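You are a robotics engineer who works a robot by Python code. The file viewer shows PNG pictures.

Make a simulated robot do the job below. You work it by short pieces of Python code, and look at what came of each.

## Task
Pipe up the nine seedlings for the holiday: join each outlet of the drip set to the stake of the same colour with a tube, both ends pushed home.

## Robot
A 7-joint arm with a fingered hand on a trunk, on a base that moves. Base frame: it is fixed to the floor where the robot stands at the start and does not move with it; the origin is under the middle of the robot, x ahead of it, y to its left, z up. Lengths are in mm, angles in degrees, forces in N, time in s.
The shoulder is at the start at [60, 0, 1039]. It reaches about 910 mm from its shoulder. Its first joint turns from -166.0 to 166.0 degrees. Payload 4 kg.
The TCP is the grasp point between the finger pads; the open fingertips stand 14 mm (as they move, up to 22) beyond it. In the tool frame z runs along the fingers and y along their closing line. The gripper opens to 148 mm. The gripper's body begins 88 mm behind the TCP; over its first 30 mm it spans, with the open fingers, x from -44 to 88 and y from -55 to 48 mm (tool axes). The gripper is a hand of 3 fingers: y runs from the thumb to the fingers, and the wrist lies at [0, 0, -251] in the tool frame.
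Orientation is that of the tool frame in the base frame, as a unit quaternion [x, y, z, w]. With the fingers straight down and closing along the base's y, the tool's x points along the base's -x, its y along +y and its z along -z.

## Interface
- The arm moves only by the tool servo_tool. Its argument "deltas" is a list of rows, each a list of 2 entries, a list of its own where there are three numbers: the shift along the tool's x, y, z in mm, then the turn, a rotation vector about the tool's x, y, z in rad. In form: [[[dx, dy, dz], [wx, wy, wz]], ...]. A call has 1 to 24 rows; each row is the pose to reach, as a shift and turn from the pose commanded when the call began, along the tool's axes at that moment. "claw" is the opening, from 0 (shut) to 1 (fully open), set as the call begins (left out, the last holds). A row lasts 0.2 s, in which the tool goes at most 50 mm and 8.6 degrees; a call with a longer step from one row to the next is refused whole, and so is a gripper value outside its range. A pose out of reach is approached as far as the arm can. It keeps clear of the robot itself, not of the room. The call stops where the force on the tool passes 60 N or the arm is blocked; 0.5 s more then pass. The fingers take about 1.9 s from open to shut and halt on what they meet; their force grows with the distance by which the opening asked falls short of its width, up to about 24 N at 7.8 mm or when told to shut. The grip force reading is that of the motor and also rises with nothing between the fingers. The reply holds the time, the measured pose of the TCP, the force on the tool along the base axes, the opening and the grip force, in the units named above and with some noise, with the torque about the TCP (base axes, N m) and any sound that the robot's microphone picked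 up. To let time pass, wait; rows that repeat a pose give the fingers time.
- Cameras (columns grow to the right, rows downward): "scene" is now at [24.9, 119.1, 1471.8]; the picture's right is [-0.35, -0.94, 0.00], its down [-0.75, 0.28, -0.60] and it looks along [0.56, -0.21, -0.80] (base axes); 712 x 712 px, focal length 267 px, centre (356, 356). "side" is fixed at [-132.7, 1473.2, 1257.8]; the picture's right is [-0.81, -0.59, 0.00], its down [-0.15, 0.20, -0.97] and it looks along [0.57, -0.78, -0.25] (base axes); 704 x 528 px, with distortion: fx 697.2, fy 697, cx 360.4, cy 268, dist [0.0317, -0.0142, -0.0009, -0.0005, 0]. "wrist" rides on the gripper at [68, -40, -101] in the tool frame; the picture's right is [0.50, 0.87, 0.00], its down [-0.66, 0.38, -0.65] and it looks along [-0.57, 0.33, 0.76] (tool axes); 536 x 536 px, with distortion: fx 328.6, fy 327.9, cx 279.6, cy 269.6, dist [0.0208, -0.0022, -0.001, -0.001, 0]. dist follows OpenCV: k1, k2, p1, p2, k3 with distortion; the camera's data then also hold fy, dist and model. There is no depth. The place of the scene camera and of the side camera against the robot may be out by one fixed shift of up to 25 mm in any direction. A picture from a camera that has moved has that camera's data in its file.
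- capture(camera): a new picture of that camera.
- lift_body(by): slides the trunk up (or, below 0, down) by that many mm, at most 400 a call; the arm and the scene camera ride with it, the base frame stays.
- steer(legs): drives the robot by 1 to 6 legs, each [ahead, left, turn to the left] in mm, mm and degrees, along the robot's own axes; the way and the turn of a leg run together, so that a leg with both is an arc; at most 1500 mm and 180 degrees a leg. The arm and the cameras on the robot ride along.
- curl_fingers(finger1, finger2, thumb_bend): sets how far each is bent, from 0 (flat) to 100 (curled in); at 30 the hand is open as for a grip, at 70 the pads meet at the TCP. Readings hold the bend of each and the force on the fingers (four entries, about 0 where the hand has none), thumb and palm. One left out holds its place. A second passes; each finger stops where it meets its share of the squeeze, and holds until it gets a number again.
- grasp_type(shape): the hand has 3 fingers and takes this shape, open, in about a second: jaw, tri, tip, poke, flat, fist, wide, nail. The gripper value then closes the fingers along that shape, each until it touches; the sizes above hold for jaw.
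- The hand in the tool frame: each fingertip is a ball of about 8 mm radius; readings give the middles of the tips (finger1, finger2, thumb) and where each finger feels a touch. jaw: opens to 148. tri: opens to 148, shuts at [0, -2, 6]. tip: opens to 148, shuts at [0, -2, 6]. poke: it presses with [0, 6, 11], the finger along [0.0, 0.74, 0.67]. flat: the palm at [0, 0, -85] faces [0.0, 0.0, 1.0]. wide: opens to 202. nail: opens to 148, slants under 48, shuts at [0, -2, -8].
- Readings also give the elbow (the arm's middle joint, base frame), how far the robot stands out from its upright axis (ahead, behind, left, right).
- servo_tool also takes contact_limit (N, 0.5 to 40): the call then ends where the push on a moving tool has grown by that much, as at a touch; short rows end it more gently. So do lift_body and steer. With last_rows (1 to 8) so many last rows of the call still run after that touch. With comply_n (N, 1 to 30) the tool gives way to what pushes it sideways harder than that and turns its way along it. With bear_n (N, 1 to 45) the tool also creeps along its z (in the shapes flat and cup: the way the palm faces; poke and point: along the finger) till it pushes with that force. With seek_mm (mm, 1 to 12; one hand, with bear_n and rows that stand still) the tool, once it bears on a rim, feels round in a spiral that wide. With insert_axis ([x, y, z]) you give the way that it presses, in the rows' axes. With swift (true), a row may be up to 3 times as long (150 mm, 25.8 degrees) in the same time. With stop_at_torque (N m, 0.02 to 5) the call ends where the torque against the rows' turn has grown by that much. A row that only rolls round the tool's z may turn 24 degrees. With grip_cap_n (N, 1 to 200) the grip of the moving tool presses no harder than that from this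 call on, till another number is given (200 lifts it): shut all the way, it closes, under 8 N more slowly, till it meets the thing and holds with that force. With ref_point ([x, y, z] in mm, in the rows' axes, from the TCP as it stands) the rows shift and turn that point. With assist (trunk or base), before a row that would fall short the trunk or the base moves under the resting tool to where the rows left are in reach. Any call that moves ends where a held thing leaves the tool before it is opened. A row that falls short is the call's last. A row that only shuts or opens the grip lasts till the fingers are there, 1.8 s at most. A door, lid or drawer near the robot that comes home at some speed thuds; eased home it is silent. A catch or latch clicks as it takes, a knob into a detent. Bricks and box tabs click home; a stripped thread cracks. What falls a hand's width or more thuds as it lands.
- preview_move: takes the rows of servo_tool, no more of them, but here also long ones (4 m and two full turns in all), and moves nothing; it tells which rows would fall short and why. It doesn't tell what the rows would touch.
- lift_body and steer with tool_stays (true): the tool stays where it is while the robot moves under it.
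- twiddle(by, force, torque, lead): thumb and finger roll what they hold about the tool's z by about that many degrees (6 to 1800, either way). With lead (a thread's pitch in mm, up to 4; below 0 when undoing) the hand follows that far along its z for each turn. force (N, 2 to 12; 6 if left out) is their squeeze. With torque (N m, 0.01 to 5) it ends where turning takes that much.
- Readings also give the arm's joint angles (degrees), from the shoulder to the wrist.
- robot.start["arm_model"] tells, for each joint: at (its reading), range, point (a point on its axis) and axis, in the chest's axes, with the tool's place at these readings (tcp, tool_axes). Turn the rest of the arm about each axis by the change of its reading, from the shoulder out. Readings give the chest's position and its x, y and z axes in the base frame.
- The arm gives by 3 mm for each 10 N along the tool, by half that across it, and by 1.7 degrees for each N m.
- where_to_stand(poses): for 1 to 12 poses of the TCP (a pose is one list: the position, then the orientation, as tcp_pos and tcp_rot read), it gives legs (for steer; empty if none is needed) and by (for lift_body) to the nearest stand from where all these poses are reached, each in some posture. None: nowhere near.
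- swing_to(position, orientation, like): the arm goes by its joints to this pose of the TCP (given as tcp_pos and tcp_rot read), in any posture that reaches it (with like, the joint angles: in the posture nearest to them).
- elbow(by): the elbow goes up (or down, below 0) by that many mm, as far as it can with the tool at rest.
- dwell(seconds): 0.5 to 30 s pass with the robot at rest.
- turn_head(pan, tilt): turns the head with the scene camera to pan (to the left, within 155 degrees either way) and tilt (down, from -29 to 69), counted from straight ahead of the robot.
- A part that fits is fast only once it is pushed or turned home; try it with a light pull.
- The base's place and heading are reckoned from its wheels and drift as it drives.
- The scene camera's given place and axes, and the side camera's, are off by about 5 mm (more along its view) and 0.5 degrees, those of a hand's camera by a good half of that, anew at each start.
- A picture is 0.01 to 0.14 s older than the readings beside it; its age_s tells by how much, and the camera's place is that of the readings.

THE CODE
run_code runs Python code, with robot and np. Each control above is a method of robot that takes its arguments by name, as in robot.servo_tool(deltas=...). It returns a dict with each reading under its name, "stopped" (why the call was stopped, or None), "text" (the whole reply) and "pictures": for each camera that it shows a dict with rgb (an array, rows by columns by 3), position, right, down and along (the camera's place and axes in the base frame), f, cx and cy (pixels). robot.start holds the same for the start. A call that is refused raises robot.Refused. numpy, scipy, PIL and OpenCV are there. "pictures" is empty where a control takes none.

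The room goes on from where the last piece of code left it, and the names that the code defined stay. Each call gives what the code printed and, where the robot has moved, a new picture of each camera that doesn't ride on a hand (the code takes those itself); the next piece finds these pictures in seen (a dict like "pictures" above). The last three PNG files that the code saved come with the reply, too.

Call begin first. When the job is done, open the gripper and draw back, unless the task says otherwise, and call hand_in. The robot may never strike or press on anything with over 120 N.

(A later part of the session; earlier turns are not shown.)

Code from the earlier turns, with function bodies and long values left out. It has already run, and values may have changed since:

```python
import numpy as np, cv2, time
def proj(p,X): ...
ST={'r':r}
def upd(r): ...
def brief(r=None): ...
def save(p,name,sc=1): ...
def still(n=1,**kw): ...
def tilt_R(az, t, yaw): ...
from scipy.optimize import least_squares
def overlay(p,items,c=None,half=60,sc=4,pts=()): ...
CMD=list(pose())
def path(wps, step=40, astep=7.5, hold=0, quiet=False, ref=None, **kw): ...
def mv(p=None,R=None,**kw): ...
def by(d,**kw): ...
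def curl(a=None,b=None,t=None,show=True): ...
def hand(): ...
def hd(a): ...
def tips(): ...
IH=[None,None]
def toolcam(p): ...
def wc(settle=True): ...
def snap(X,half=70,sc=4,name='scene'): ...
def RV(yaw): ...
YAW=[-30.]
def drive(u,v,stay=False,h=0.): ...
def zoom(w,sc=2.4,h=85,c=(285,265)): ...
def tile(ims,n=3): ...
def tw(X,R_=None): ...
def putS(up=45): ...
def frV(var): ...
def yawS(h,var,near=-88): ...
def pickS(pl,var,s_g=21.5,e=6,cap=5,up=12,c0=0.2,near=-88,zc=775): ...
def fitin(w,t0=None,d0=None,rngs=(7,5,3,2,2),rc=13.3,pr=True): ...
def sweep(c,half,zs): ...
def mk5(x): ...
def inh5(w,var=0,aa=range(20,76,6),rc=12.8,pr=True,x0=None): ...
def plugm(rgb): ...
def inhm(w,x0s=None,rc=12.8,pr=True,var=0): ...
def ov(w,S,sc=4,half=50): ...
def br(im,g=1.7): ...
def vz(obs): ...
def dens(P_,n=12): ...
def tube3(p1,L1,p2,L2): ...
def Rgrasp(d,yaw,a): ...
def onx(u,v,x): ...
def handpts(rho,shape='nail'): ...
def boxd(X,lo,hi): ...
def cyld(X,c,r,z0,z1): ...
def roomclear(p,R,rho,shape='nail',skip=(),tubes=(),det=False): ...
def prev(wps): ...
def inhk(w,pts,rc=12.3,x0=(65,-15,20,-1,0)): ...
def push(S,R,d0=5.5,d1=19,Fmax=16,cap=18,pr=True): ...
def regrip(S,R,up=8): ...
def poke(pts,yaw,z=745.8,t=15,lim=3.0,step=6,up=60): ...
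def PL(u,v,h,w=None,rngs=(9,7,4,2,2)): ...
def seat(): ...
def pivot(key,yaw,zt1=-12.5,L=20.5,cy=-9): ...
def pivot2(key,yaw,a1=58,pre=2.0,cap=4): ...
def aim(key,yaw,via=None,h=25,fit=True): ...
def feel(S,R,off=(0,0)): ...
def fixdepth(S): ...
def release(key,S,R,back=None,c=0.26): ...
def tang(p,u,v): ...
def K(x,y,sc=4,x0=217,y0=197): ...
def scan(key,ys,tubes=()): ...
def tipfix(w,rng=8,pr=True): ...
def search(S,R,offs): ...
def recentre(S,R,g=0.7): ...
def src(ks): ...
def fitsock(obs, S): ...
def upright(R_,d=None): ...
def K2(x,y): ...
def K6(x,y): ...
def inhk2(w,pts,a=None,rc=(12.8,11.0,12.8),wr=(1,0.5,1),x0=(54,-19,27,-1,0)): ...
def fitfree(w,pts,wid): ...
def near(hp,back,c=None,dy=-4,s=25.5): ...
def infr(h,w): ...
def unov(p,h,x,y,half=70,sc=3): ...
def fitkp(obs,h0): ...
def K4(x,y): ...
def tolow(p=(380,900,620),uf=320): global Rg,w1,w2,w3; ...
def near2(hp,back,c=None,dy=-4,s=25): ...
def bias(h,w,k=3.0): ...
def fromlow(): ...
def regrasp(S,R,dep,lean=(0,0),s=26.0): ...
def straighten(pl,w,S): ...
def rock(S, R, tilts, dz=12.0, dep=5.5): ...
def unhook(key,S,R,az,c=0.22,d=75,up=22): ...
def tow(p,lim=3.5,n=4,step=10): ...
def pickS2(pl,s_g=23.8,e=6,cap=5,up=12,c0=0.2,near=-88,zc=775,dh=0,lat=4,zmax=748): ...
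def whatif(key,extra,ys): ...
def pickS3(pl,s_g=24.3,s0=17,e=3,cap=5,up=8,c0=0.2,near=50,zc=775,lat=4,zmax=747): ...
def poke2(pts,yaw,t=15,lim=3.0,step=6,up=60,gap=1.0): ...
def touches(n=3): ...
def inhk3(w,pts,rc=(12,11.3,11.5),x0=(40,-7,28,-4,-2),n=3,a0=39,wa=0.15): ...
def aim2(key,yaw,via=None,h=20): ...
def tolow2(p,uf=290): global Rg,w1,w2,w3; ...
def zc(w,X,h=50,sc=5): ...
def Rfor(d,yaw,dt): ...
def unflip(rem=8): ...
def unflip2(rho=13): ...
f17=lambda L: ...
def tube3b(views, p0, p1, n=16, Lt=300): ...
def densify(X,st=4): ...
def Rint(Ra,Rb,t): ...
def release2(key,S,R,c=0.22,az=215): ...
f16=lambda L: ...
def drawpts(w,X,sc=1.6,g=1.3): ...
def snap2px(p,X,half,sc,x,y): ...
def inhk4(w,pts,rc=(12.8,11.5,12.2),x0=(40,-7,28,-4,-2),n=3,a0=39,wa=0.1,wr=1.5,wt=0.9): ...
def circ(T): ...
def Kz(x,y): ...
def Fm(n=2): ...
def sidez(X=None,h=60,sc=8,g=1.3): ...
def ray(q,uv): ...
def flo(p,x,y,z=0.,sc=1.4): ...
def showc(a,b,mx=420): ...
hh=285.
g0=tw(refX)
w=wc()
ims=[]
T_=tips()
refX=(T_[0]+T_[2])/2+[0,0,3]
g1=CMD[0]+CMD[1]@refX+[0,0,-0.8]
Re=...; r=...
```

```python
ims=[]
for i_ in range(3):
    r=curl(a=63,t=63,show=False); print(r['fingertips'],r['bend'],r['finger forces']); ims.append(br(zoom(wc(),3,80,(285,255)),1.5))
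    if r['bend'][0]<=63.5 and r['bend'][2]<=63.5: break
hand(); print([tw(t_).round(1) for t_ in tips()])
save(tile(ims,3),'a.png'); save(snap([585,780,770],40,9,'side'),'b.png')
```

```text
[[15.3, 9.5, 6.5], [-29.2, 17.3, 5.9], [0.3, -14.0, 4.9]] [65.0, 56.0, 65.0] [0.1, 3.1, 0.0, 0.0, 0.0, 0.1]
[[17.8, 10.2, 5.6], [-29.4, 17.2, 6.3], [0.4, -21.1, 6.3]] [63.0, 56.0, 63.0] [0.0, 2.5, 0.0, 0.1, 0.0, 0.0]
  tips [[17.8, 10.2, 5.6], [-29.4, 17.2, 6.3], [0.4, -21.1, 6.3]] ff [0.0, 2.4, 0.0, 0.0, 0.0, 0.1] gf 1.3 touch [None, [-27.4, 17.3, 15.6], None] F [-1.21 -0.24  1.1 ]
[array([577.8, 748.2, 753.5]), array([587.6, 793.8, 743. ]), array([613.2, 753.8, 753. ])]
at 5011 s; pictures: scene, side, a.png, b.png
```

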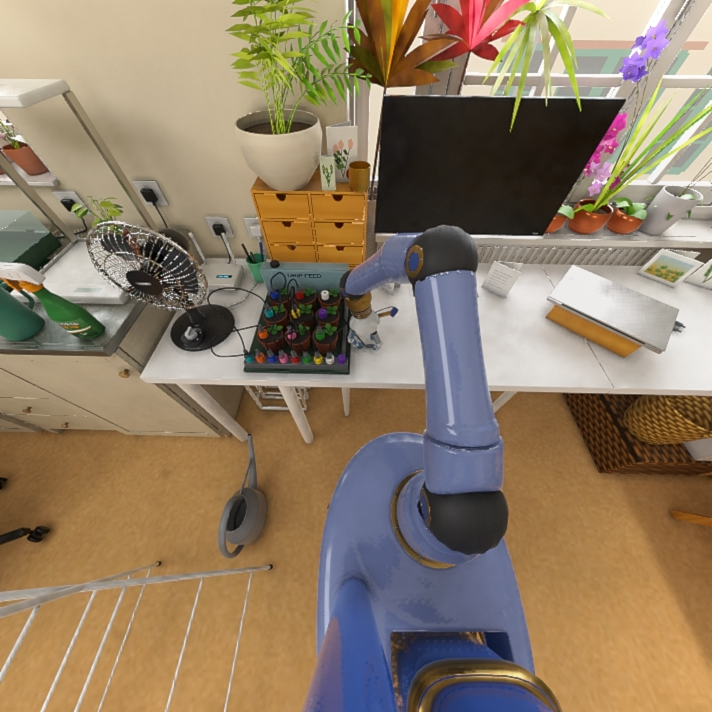

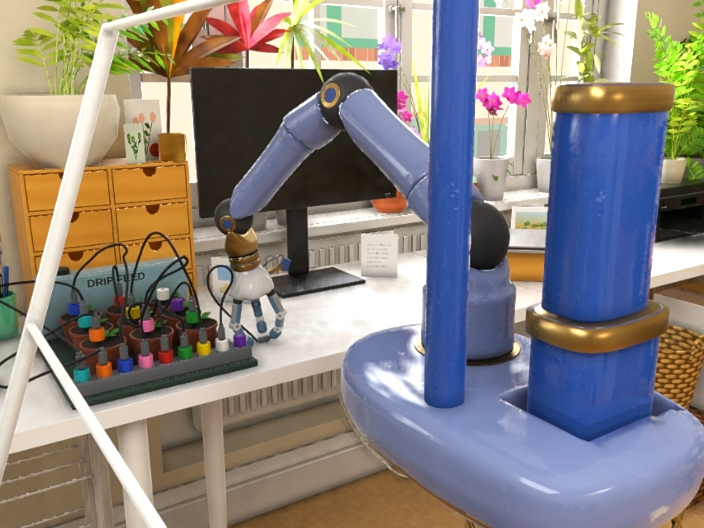

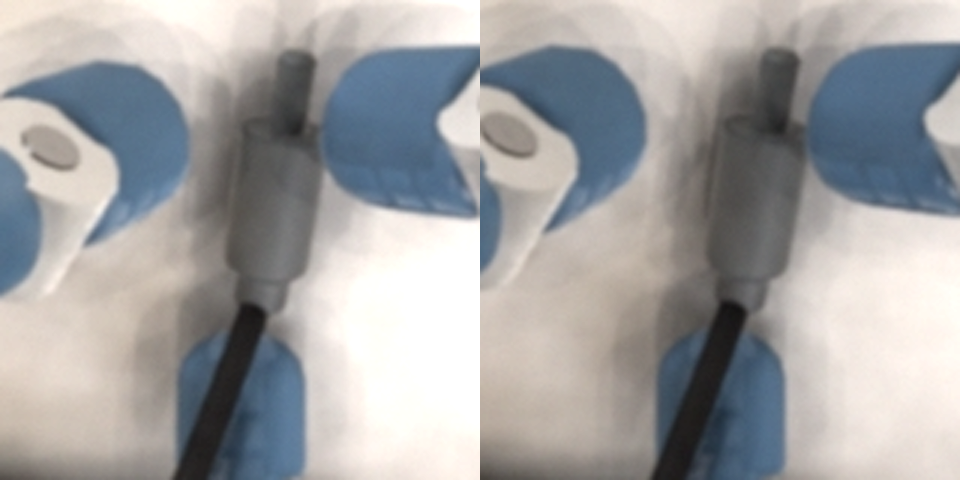

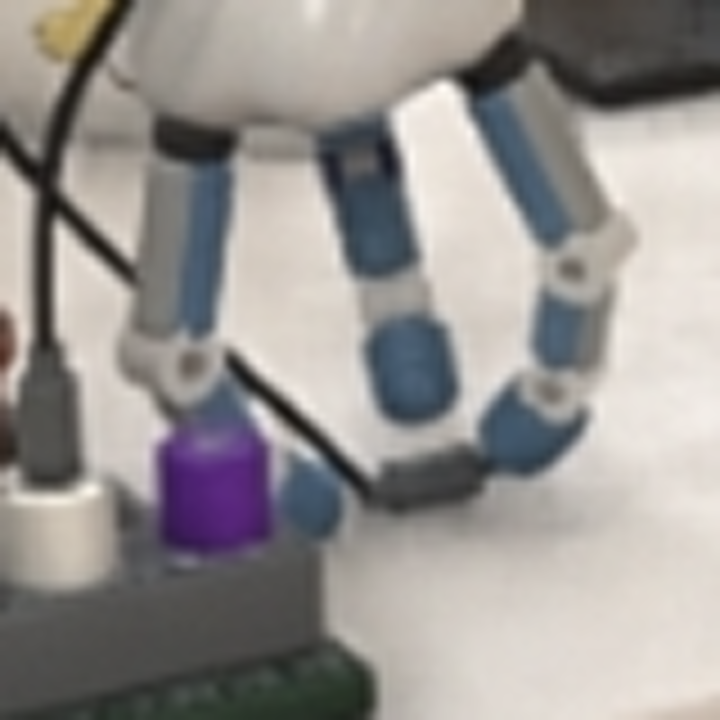

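```python
ims=[]
by([0,0,1.8],step=1,quiet=True)
for i_ in range(4):
    r=curl(b=63,show=False); print(r['fingertips'],r['bend'],r['finger forces'])
    if r['bend'][1]>=62.5: break
ims.append(br(zoom(wc(),3,80,(285,255)),1.5)); T_=tips(); print([tw(t_).round(1) for t_ in T_])
f2p=tw(T_[1]); 
Re=tilt_R(hh-7,0,hh-217)
r=mv(np.r_[f2p[:2],747.0],Re,ref=T_[1],step=1,astep=2,hold=1,quiet=True); hand(); print([tw(t_).round(1) for t_ in tips()]); ims.append(br(zoom(wc(),3,80,(285,255)),1.5))
save(tile(ims,2),'a.png'); save(snap([585,780,770],40,9,'side'),'b.png')
```

```text
[[17.8, 10.2, 5.6], [-25.8, 14.6, 6.1], [0.4, -21.1, 6.3]] [63.0, 58.0, 63.0] [0.1, 0.0, 0.0, 0.0, 0.1, 0.0]
[[17.8, 10.2, 5.6], [-21.0, 11.7, 5.4], [0.4, -21.1, 6.3]] [63.0, 61.0, 63.0] [0.1, 0.1, 0.0, 0.1, 0.0, 0.0]
[[17.8, 10.2, 5.6], [-17.4, 9.7, 5.6], [0.4, -21.1, 6.3]] [63.0, 63.0, 63.0] [0.0, 0.1, 0.1, 0.0, 0.0, 0.1]
[array([575.2, 749.8, 753.6]), array([587.8, 782. , 746.9]), array([610.6, 755.3, 753.1])]
  tips [[17.8, 10.2, 5.6], [-17.4, 9.7, 5.6], [0.4, -21.1, 6.3]] ff [0.0, 0.1, 0.0, 0.1, 0.1, 0.0] gf 0.0 touch None F [-0.3   0.41 -0.3 ]
[array([574.6, 750.8, 746.6]), array([588.4, 783.1, 746.5]), array([610.2, 755. , 745.9])]
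at 5019 s; pictures: scene, side, a.png, b.png
```

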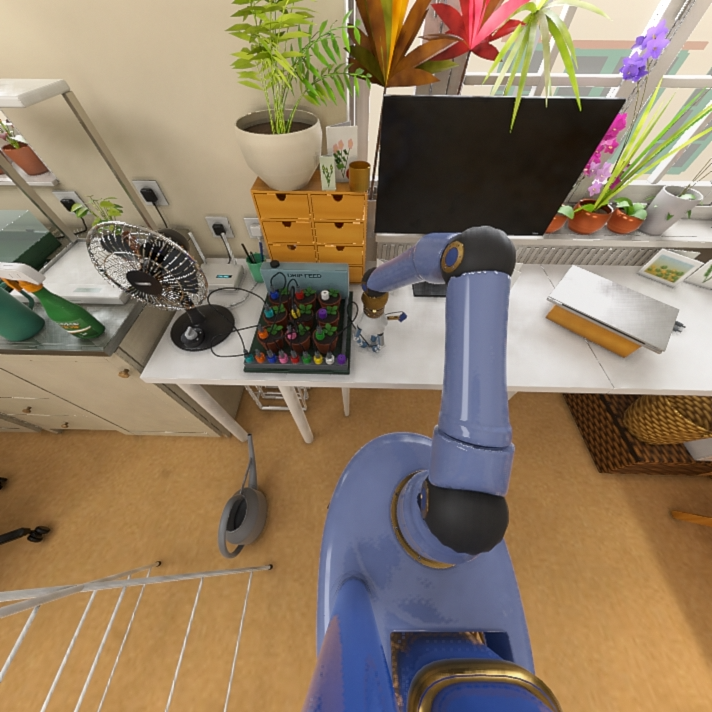

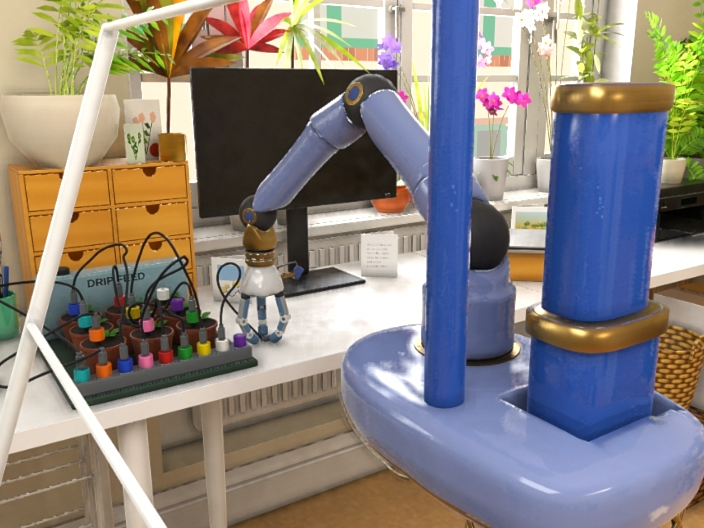

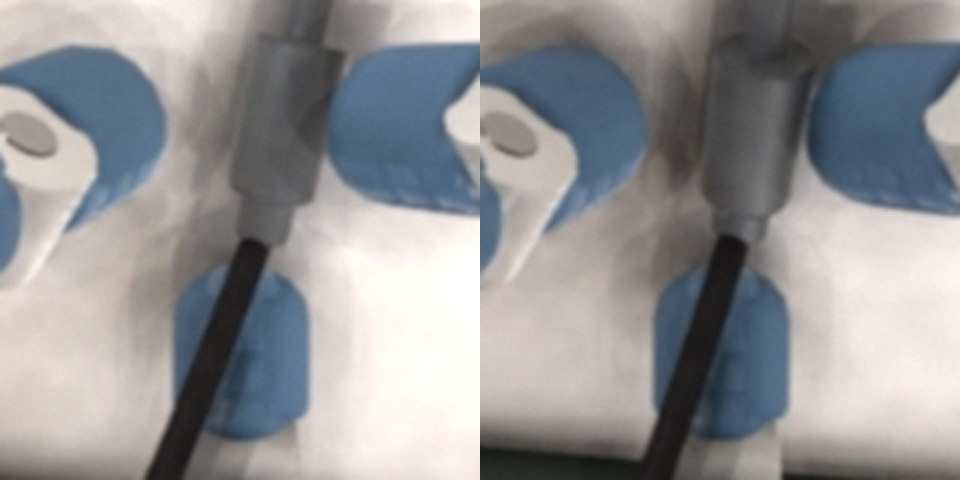

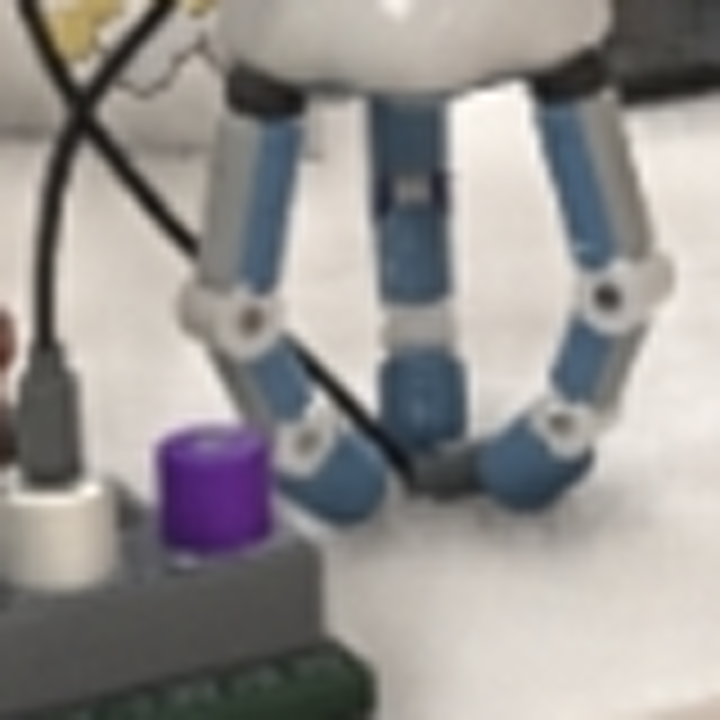

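```python
ims=[]; T_=tips(); refX=(T_[0]+T_[2])/2; g1=tw(refX); print(g1)
for e_ in (8,16):
    Re=tilt_R(hh-7,e_,hh-217)
    r=mv(np.r_[g1[:2],746.0],Re,ref=refX,step=1,astep=2,hold=1,quiet=True); hand(); print([tw(t_).round(1) for t_ in tips()]); ims.append(br(zoom(wc(),3,85,(285,235)),1.5)); ims.append(snap([588,765,760],28,9,'side'))
save(tile([cv2.resize(i_,(510,510)) for i_ in ims],2),'a.png')
```

```text
[592.33 753.2  746.15]
  tips [[17.8, 10.2, 5.6], [-17.4, 9.7, 5.6], [0.4, -21.1, 6.3]] ff [0.0, 0.1, 0.1, 0.1, 0.1, 0.1] gf 0.0 touch None F [-0.31 -0.04  0.4 ]
[array([575.3, 750.4, 746.7]), array([588.9, 782.6, 750.7]), array([610.8, 755. , 745.9])]
  tips [[17.8, 10.2, 5.6], [-17.4, 9.7, 5.6], [0.4, -21.1, 6.3]] ff [0.0, 0.1, 0.0, 0.0, 0.0, 0.0] gf 0.2 touch None F [-0.02 -0.67  0.6 ]
[array([575.6, 751.2, 746.9]), array([589.4, 782.5, 755.2]), array([611.1, 755.8, 746. ])]
at 5023 s; pictures: scene, side, a.png
```

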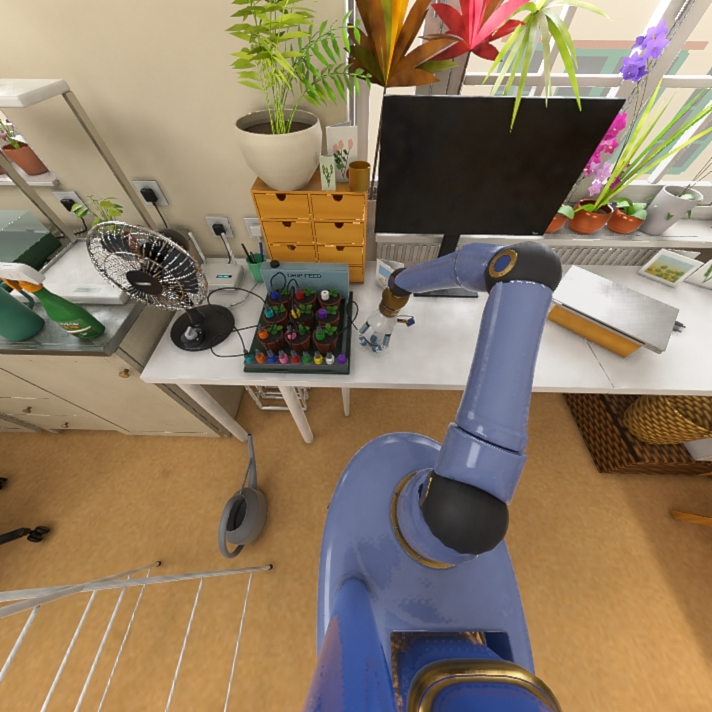

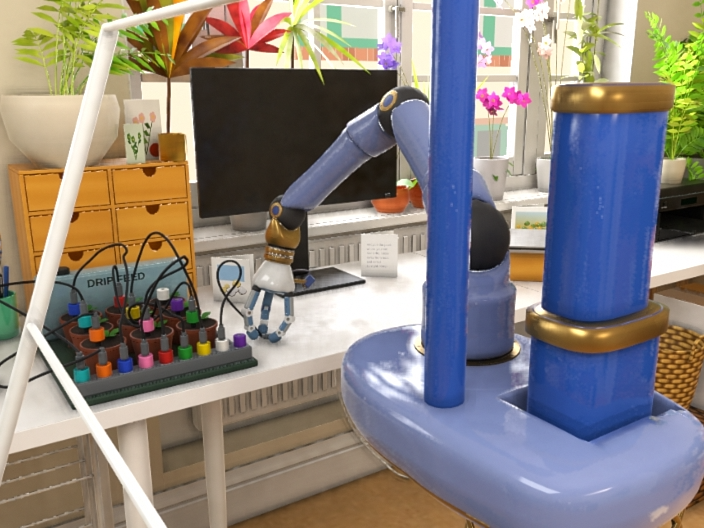

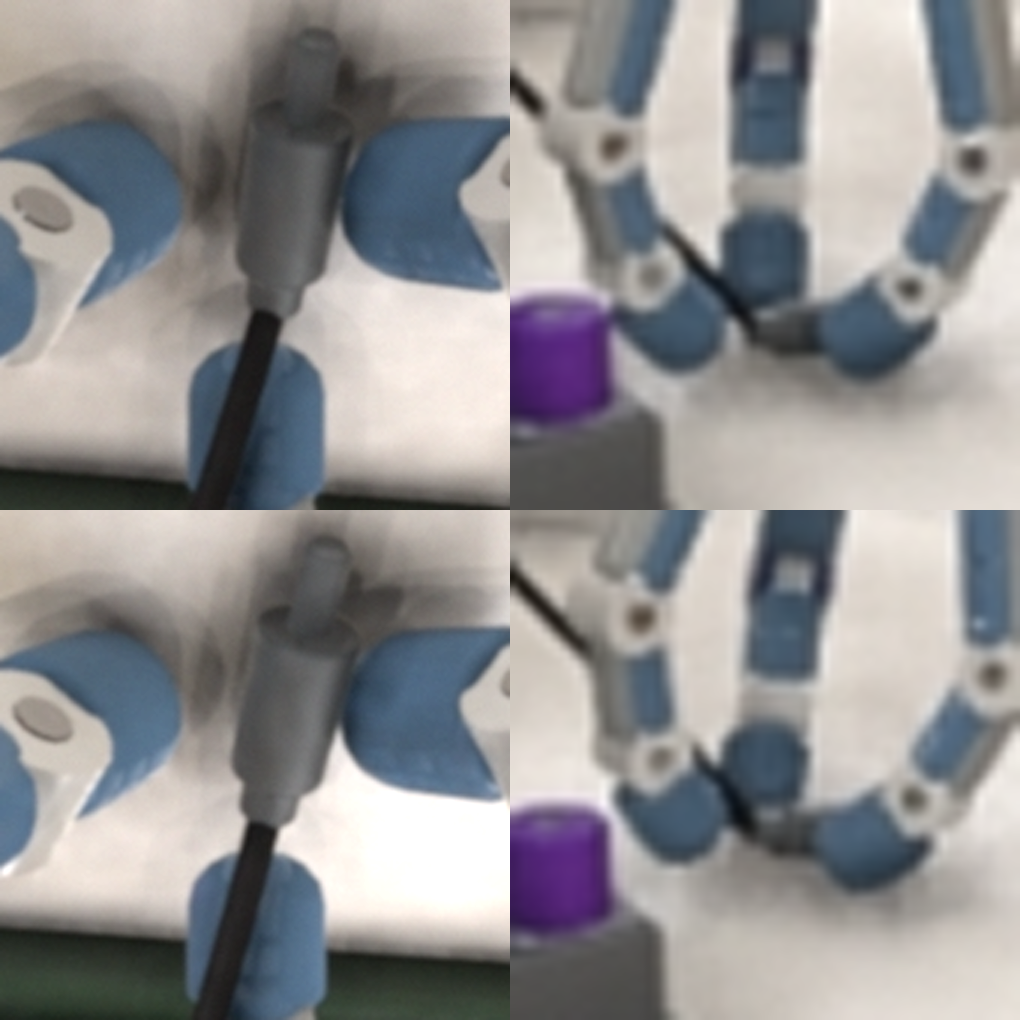

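```python
w=wc(); im=br(zoom(w,5,62,(287,205)),1.6); save(im,'a.png')
def fitlying(w,pts):
    def mkp(x):
        d_=np.r_[hd(x[2])[:2]*np.cos(np.radians(x[3])),-np.sin(np.radians(x[3]))]; ph=np.radians(x[3])
        zt=736+max(3*np.cos(ph),6.3*np.cos(ph)-10.8*np.sin(ph)); return np.r_[x[:2],zt],d_
    def f_(x):
        t_,d_=mkp(x); return np.concatenate([proj(w,t_-s_*d_)-np.array(uv) for s_,uv in pts])
    so=least_squares(f_,[590,730,272,8]); print(so.x,so.fun.round(1)); return mkp(so.x)
K3=lambda x,y:((x+.5)/3-.5+200,(y+.5)/3-.5+150)
t_,d_=fitlying(w,[(0.3,K3(326,43)),(10.8,K3(309,122)),(32.3,K3(277,268)),(38.6,K3(268,300))])
T_=[tw(x_) for x_ in tips()]
for x_ in T_: s_=-(x_-t_)@d_; print(round(s_,1),(x_-(t_-s_*d_)).round(1))
save(br(overlay(w,[(t_,d_)],c=(287,205),half=62,sc=5),1.6),'b.png')
```

```text
[589.08 730.66 269.32  14.27] [ 0.2 -0.4 -0.3  0.8 -0.1 -0.8  0.2  0.5]
21.5 [-13.7  -0.4   2.1]
54.0 [-0.3 -0.6  2.4]
26.2 [21.8 -0.3  0.1]
at 5023 s; pictures: scene, side, a.png, b.png
```

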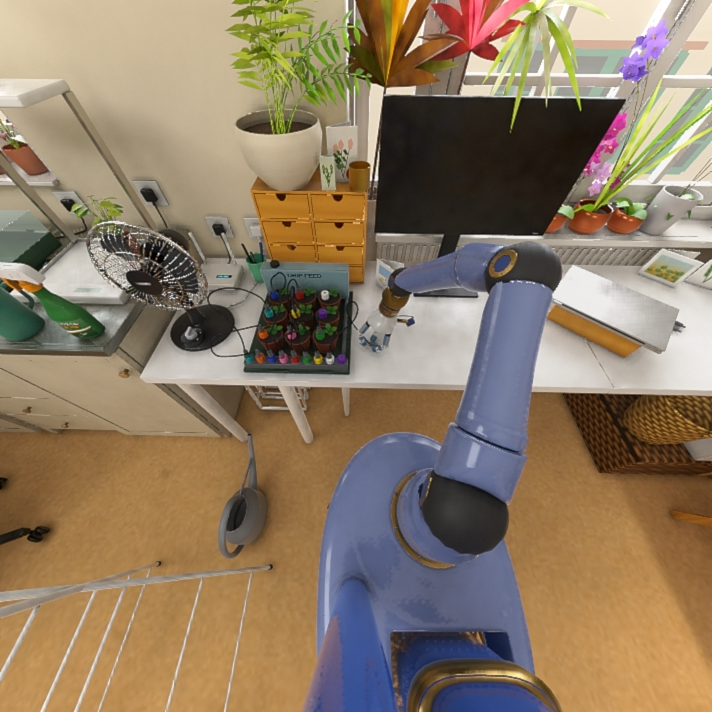

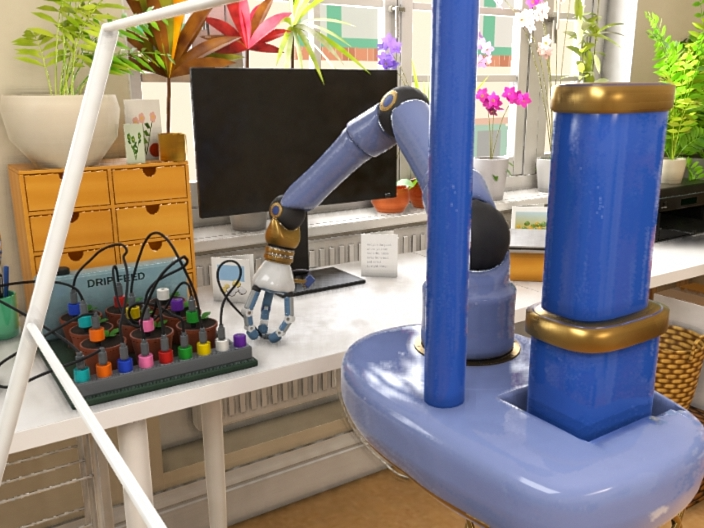

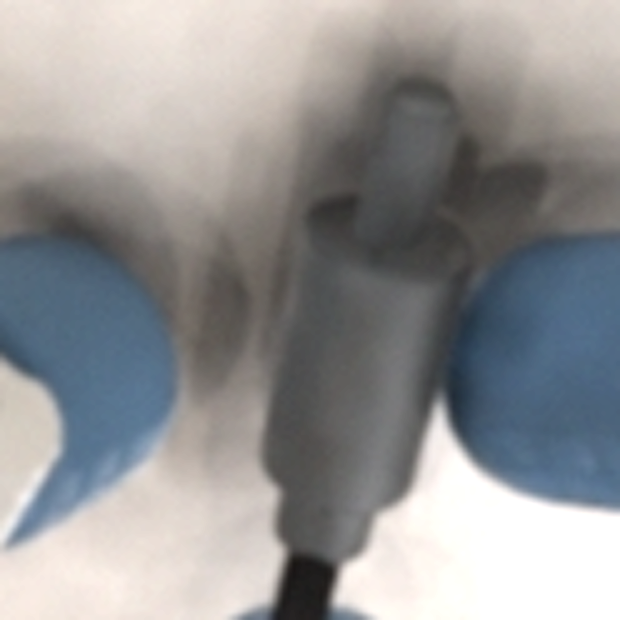

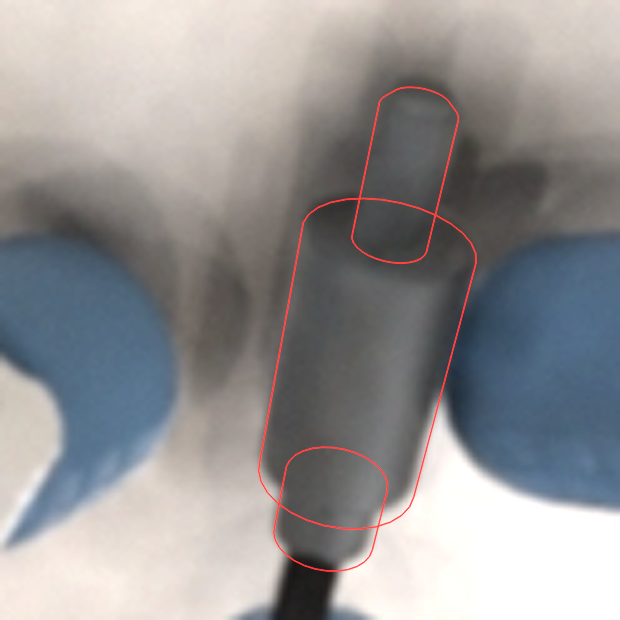

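```python
ims=[]
Re=tilt_R(hh-12,23,hh-217)
r=mv(np.r_[g1[:2],746.5],Re,ref=refX,step=1,astep=2,hold=1,quiet=True)
r=path([(np.r_[g1[:2],742],Re)],ref=refX,step=0.5,contact_limit=1.5,quiet=True); hand(); print([tw(t_).round(1) for t_ in tips()]); ims.append(br(zoom(wc(),3,85,(285,235)),1.5))
for i_ in range(3):
    r=curl(a=69,t=69,show=True); print(r['bend'])
    if min(r['finger forces'][0],r['finger forces'][4])>2.5: break
ims.append(br(zoom(wc(),3,85,(285,235)),1.5)); hand()
save(tile(ims,2),'a.png')
```

```text
t 5025.9 pos [591.46 760.5  754.08] F [-0.3  -1.02  1.7 ] w 20.4 gf 0.4 q [30, 58, 43, 95, -20, 39, -143] stop stopped in row 6: the force on the tool changed by as much as was asked; the commanded pose now lies on the row's line, as far along as the tool got 
  tips [[17.8, 9.9, 6.3], [-17.4, 9.7, 5.6], [0.4, -21.1, 6.3]] ff [1.7, 0.0, 0.0, 0.0, 0.1, 0.0] gf 0.4 touch [[17.8, 5.9, 15.3], None, None] F [-0.3  -1.02  1.7 ]
[array([575.4, 751.1, 743.6]), array([589. , 780.9, 756.7]), array([610.7, 755.4, 744.7])]
  tips [[16.1, 9.3, 6.8], [-17.4, 9.7, 5.6], [0.3, -13.2, 5.3]] ff [0.2, 0.1, 0.1, 0.0, 0.2, 0.0] gf 0.5 touch None F [ 0.85  0.07 -1.1 ]
[64.0, 63.0, 66.0]
  tips [[16.1, 9.3, 6.8], [-17.5, 11.0, 6.5], [0.5, -10.9, 7.6]] ff [3.3, 0.0, 0.0, 0.0, 2.6, 0.0] gf 2.5 touch [[13.9, 4.0, 9.9], None, [3.1, -4.8, 6.3]] F [0.59 0.39 0.9 ]
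[64.0, 63.0, 70.0]
  tips [[16.1, 9.3, 6.8], [-17.5, 11.0, 6.5], [0.5, -10.9, 7.6]] ff [3.3, 0.0, 0.0, 0.1, 2.6, 0.1] gf 3.0 touch [[14.2, 4.3, 9.1], None, [2.9, -5.3, 7.5]] F [ 0.65 -0.91  1.5 ]
at 5030 s; pictures: scene, side, a.png
```

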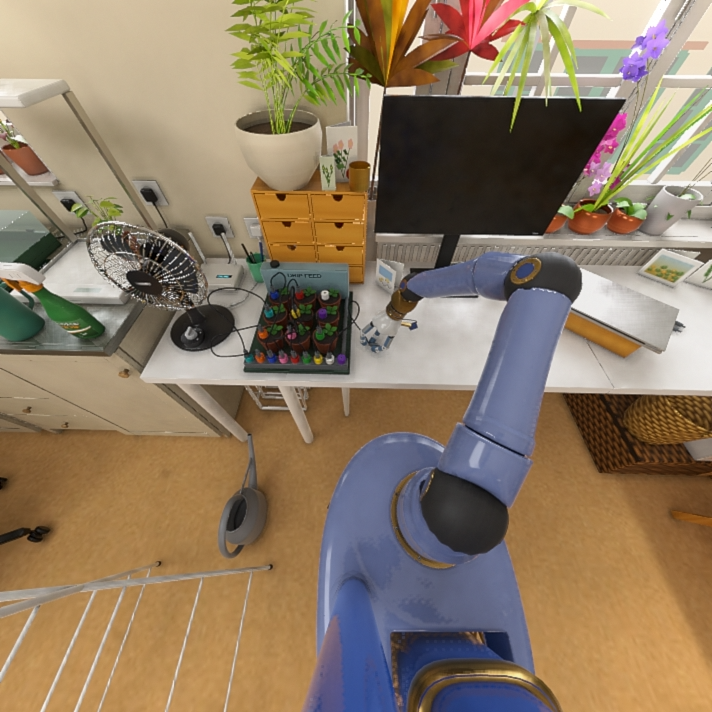

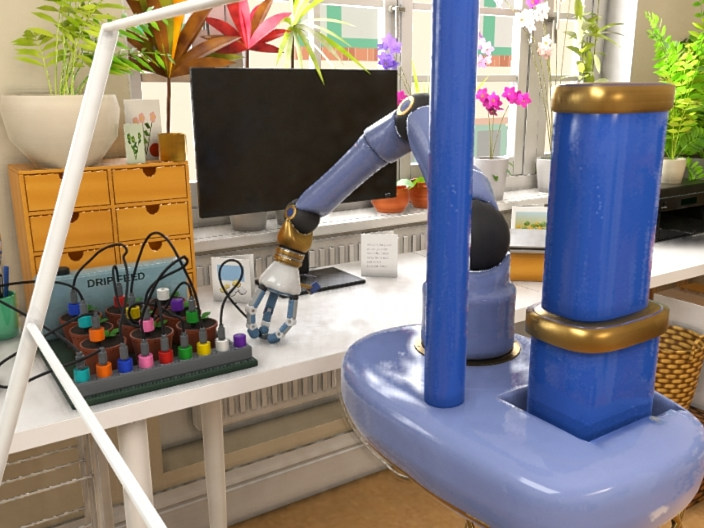

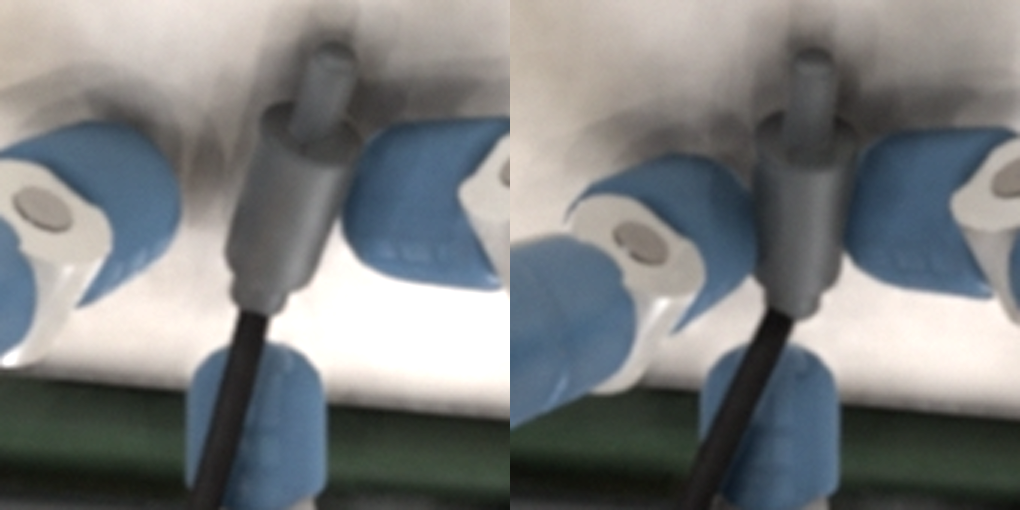

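```python
ims=[]
r=by([0,0,7],step=2,quiet=True); hand(); ims.append(br(zoom(wc(),3,85,(285,235)),1.5))
upd(robot.dwell(seconds=6)); hand(); ims.append(br(zoom(wc(),3,85,(285,235)),1.5))
save(tile(ims,2),'a.png'); print(ST['r']['bend'])
```

```text
tips [[16.1, 9.3, 6.8], [-17.5, 11.0, 6.5], [1.1, -9.9, 7.0]] ff [1.8, 0.0, 0.0, 0.0, 2.3, 0.1] gf 1.9 touch [[12.9, 3.4, 6.8], None, [2.5, -4.9, 7.3]] F [-1.06  0.61  0.5 ]
  tips [[16.1, 9.3, 6.8], [-17.5, 11.0, 6.5], [1.1, -9.9, 7.0]] ff [1.8, 0.0, 0.0, 0.0, 2.3, 0.0] gf 2.0 touch [[13.0, 4.4, 6.5], None, [2.8, -5.6, 6.4]] F [-0.05 -0.13  0.5 ]
[64.0, 63.0, 70.0]
at 5038 s; pictures: scene, side, a.png
```

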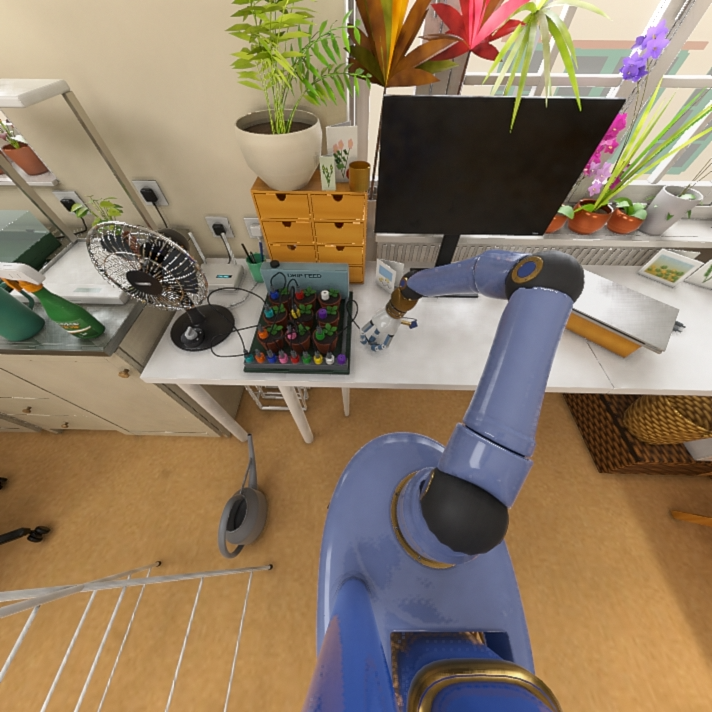

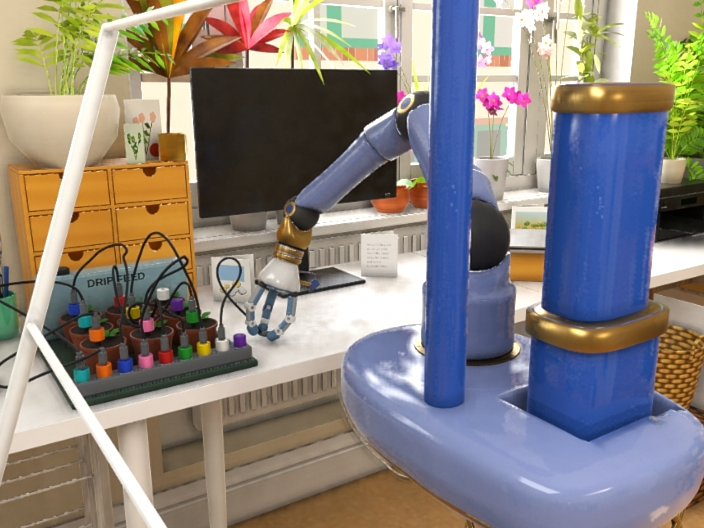

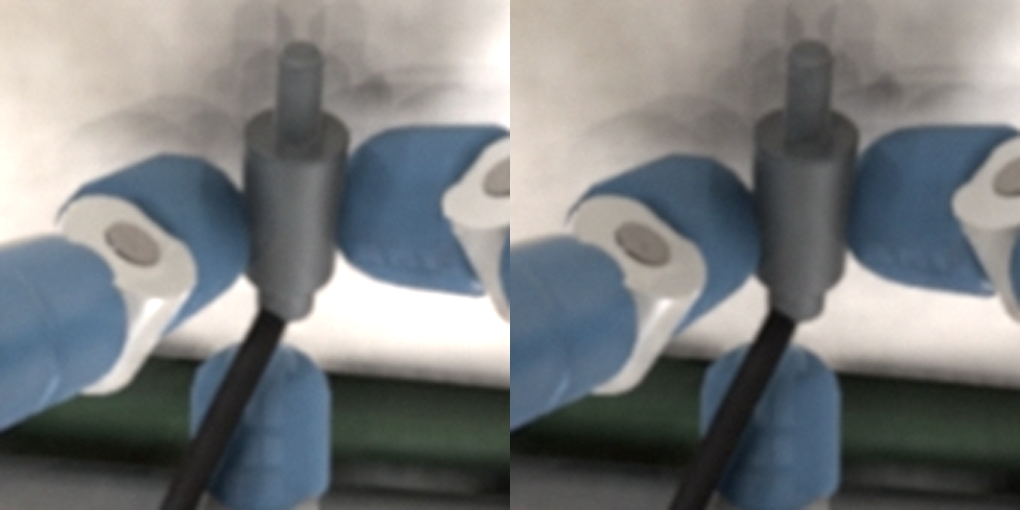

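```python
still(3,grip_cap_n=8); hand()
r=curl(b=54); r=curl(b=54); print(r['bend'])
w=wc(); hand(); save(br(zoom(w,4,75,(285,225)),1.6),'a.png')
```

```text
tips [[16.1, 9.3, 6.8], [-17.5, 11.0, 6.5], [0.2, -10.4, 6.1]] ff [1.8, 0.0, 0.0, 0.0, 2.1, 0.1] gf 2.0 touch [[13.3, 4.2, 6.0], None, [2.8, -5.1, 5.7]] F [-0.21  0.45  0.2 ]
  tips [[17.1, 9.5, 6.6], [-23.8, 14.2, 5.2], [-0.2, -9.1, 7.2]] ff [1.9, 0.0, 0.1, 0.1, 2.0, 0.1] gf 2.3 touch [[13.1, 5.2, 6.5], None, [4.5, -3.5, 7.1]] F [-1.01  0.52 -0.4 ]
  tips [[16.6, 9.3, 6.3], [-32.3, 18.7, 6.1], [-0.5, -9.6, 5.8]] ff [1.8, 0.1, 0.0, 0.1, 1.9, 0.0] gf 1.6 touch [[13.1, 3.8, 6.5], None, [3.4, -5.5, 6.3]] F [ 0.31 -0.19 -0.2 ]
[64.0, 55.0, 68.0]
  tips [[16.3, 10.1, 6.8], [-31.7, 19.3, 5.7], [-0.5, -9.6, 5.8]] ff [1.9, 0.0, 0.0, 0.0, 2.0, 0.0] gf 1.9 touch [[13.0, 3.4, 6.6], None, [4.4, -5.3, 5.9]] F [ 0.49 -0.1   0.4 ]
at 5041 s; pictures: scene, side, a.png
```

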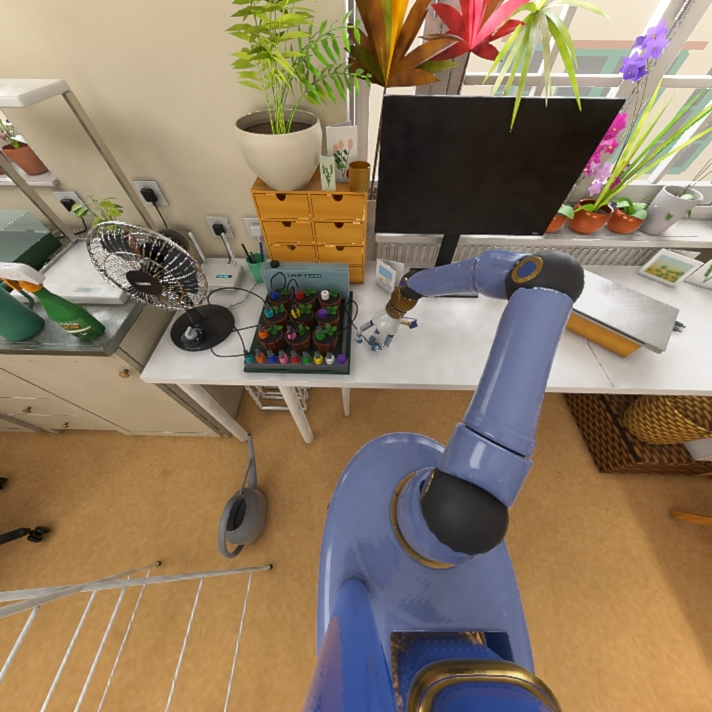

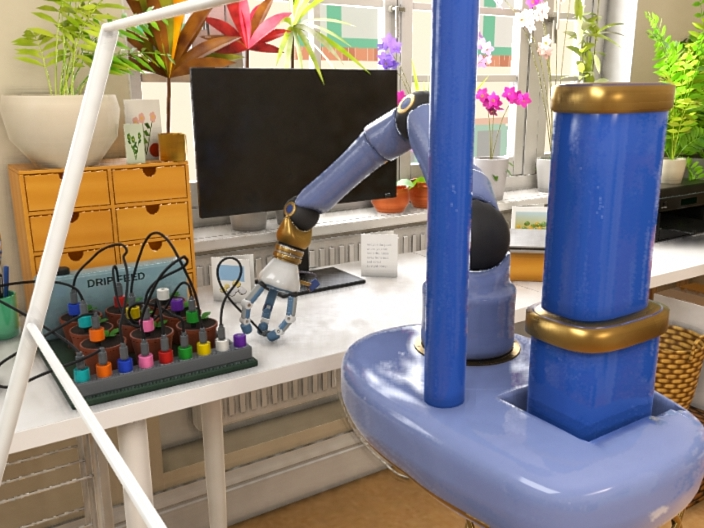

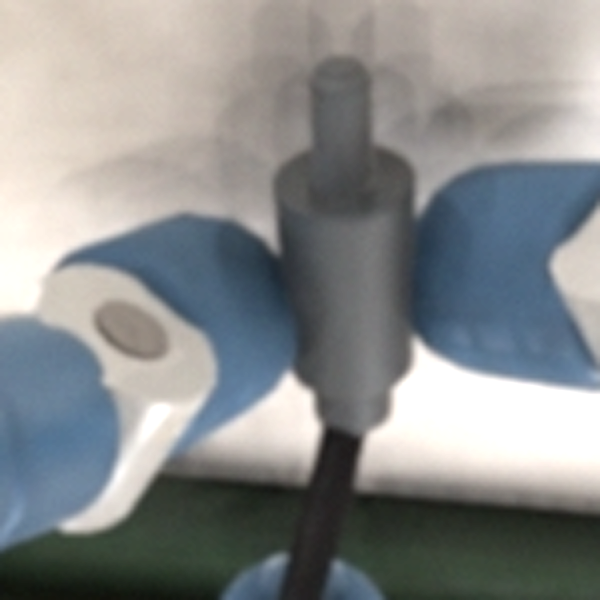

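```python
def inh2(w,pts,x0,idx=(0,2),rc=12.7,n=3,c=(285,225)):
    A=[];B=[]
    for i in range(n):
        r=upd(robot.dwell(seconds=0.5)); A.append(tips()[list(idx)]); B.append(np.array([r['touch'][j] if r['touch'] and r['touch'][j] is not None else [np.nan]*3 for j in idx],float))
    T=np.mean(A,0); P=np.nanmean(B,0); q=toolcam(w)
    def mk_(x): 
        d_=np.r_[hd(x[3])[:2]*np.cos(np.radians(x[4])),np.sin(np.radians(x[4]))]; return x[:3],d_
    def f_(x):
        t_,d_=mk_(x); X=T-t_; perp=X-np.outer(X@d_,d_); r_=np.linalg.norm(perp,axis=1)
        nn=np.cross(d_,perp); nn/=np.linalg.norm(nn,axis=1)[:,None]
        return np.r_[np.concatenate([proj(q,t_-s_*d_)-np.array(uv) for s_,uv in pts]),1.0*(r_-rc),1.0*np.nan_to_num(((P-T)*nn).sum(1))]
    so=least_squares(f_,np.array(x0,float)); IH[:]=mk_(so.x)
    print('tip',IH[0],'d',IH[1],'az,a',so.x[3:],'res',so.fun.round(1),'s',(-(T-IH[0])@IH[1]).round(1))
    return overlay(q,[IH],c=c,half=75,sc=4)
K5=lambda x,y:((x+.5)/4-.5+210,(y+.5)/4-.5+150)
im=inh2(w,[(0.5,K5(341,72)),(10.8,K5(345,180)),(32.3,K5(354,360)),(38.6,K5(354,405))],[29,-16,6,-38,0]); save(br(im,1.5),'a.png')
T_=tips(); refX=(T_[0]+T_[2])/2; print(refX)
ims=[]
r=mv([600,765,800],RV(68),ref=refX,step=6,astep=2,quiet=True); YAW[0]=68; hand()
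r=mv([640,780,880],RV(66),ref=refX,step=8,astep=2,quiet=True); hand(); brief()
save(snap([600,830,850],82,6,'side'),'b.png')
```

```text
tip [ 30.19 -15.1    3.21] d [ 0.82 -0.56 -0.1 ] az,a [-34.37  -5.98] res [-0.   0.2  0.1 -0.3 -0.2  0.   0.2  0.1  0.3  0.1 -0.  -0. ] s [25.9 28.5]
[7.9  0.25 6.3 ]
  tips [[16.3, 10.1, 6.8], [-31.7, 19.3, 5.7], [-0.5, -9.6, 5.8]] ff [1.8, 0.0, 0.1, 0.0, 1.9, 0.0] gf 2.3 touch [[13.2, 4.7, 6.6], None, [4.6, -5.7, 6.1]] F [-0.28 -0.57  0.8 ]
  tips [[16.3, 10.1, 6.8], [-31.7, 19.3, 5.7], [-0.5, -9.6, 5.8]] ff [1.7, 0.1, 0.0, 0.0, 1.9, 0.1] gf 1.6 touch [[12.7, 4.0, 5.4], None, [3.4, -5.2, 6.3]] F [0.46 0.43 0.  ]
t 5048.6 pos [643.51 787.53 887.48] F [0.46 0.43 0.  ] w 10.8 gf 1.6 q [7, 47, 33, 73, -26, 67, -127] stop None
at 5049 s; pictures: scene, side, a.png, b.png
```

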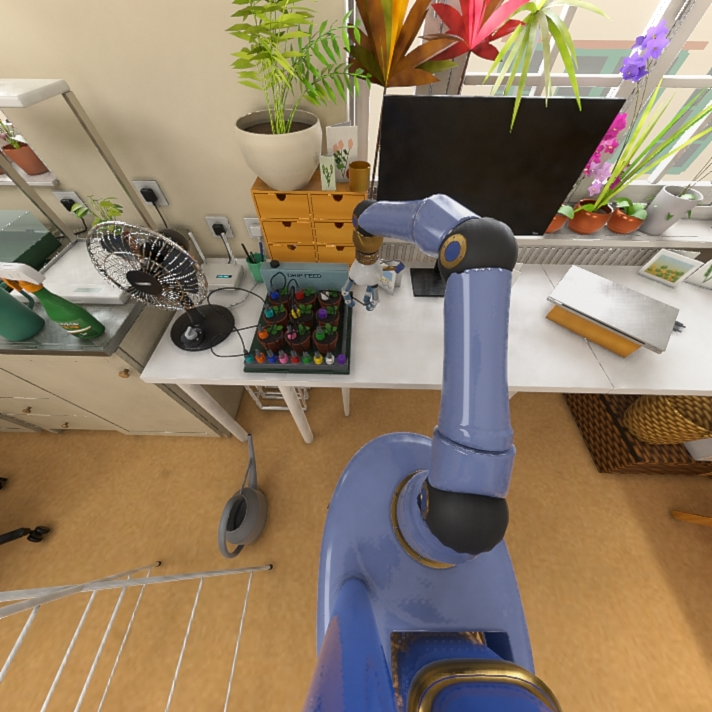

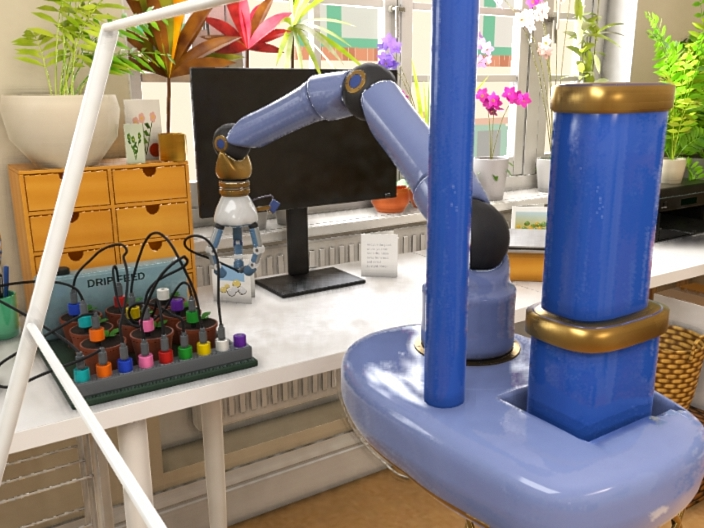

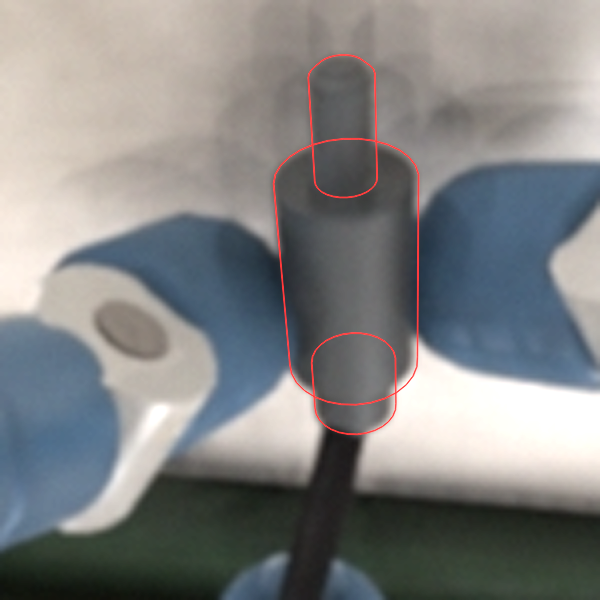

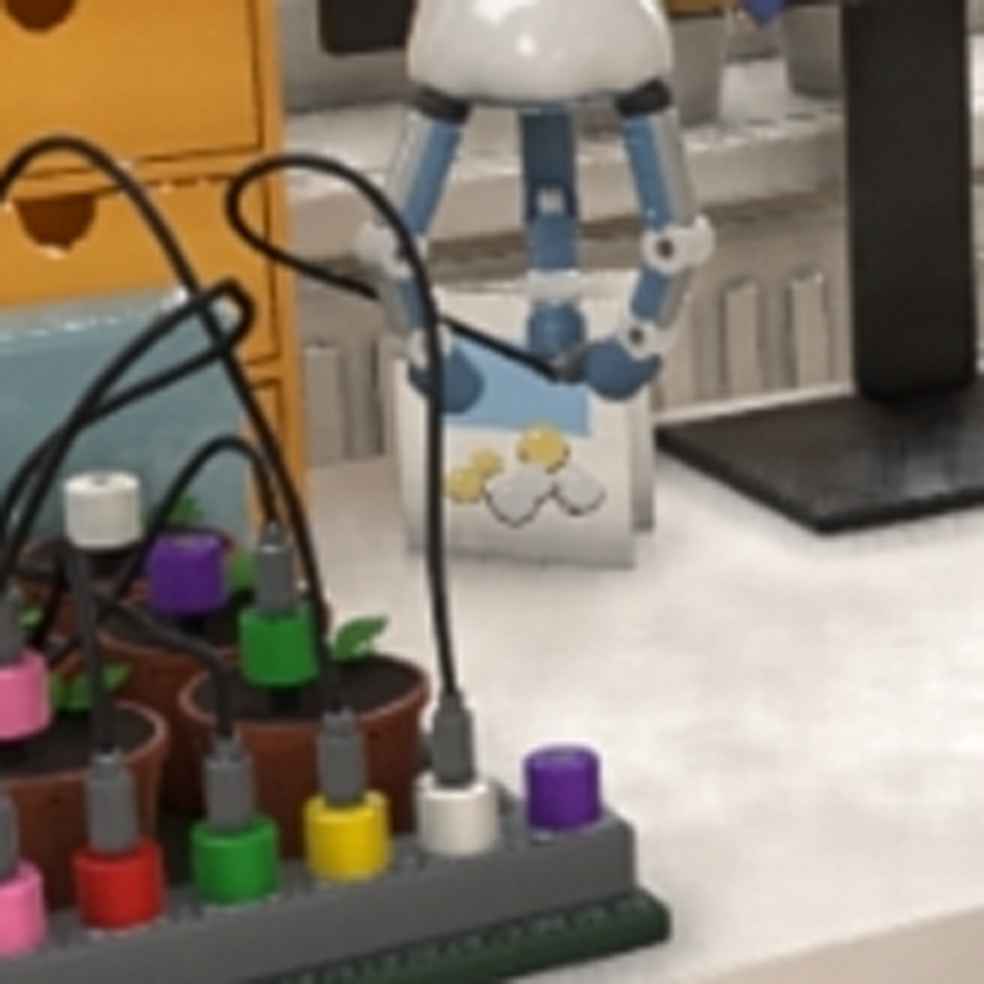

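```python
drive(100,700,stay=True); hand(); ims=[]
Rt_=tilt_R(270,42,60); YAW[0]=60
r=mv([660,810,890],Rt_,ref=refX,step=6,astep=2,quiet=True); hand(); ims.append(br(zoom(wc(),2,130,(285,300)),1.3))
r=mv([700,860,895],Rt_,ref=refX,step=6,astep=2,quiet=True); hand(); ims.append(br(zoom(wc(),2,130,(285,300)),1.3)); brief()
save(tile(ims,2),'a.png'); save(snap([640,860,870],82,6,'side'),'b.png')
```

```text
base (array([100.63, 700.94]), 1.404845051602443) None
  tips [[16.3, 10.1, 6.8], [-31.7, 19.3, 5.7], [-0.5, -9.6, 5.8]] ff [1.8, 0.0, 0.0, 0.0, 1.9, 0.1] gf 1.8 touch [[12.3, 4.3, 6.0], None, [3.4, -5.5, 5.2]] F [-0.54 -0.03 -0.5 ]
  tips [[16.3, 10.1, 6.8], [-31.7, 19.3, 5.7], [-0.5, -9.6, 5.8]] ff [1.7, 0.1, 0.1, 0.1, 1.9, 0.0] gf 1.8 touch [[13.6, 4.1, 6.3], None, [4.7, -5.7, 5.3]] F [0.59 0.16 0.1 ]
  tips [[16.3, 10.1, 6.8], [-31.7, 19.3, 5.7], [-0.5, -9.6, 5.8]] ff [1.8, 0.1, 0.0, 0.0, 1.9, 0.1] gf 1.7 touch [[13.7, 3.8, 5.5], None, [4.0, -4.9, 6.3]] F [-0.48  0.55 -0.1 ]
t 5059.7 pos [706.06 860.18 903.88] F [-0.9 -0.2 -0.2] w 10.9 gf 2.1 q [33, 56, 52, 81, 2, 54, -148] stop None
at 5060 s; pictures: scene, side, a.png, b.png
```

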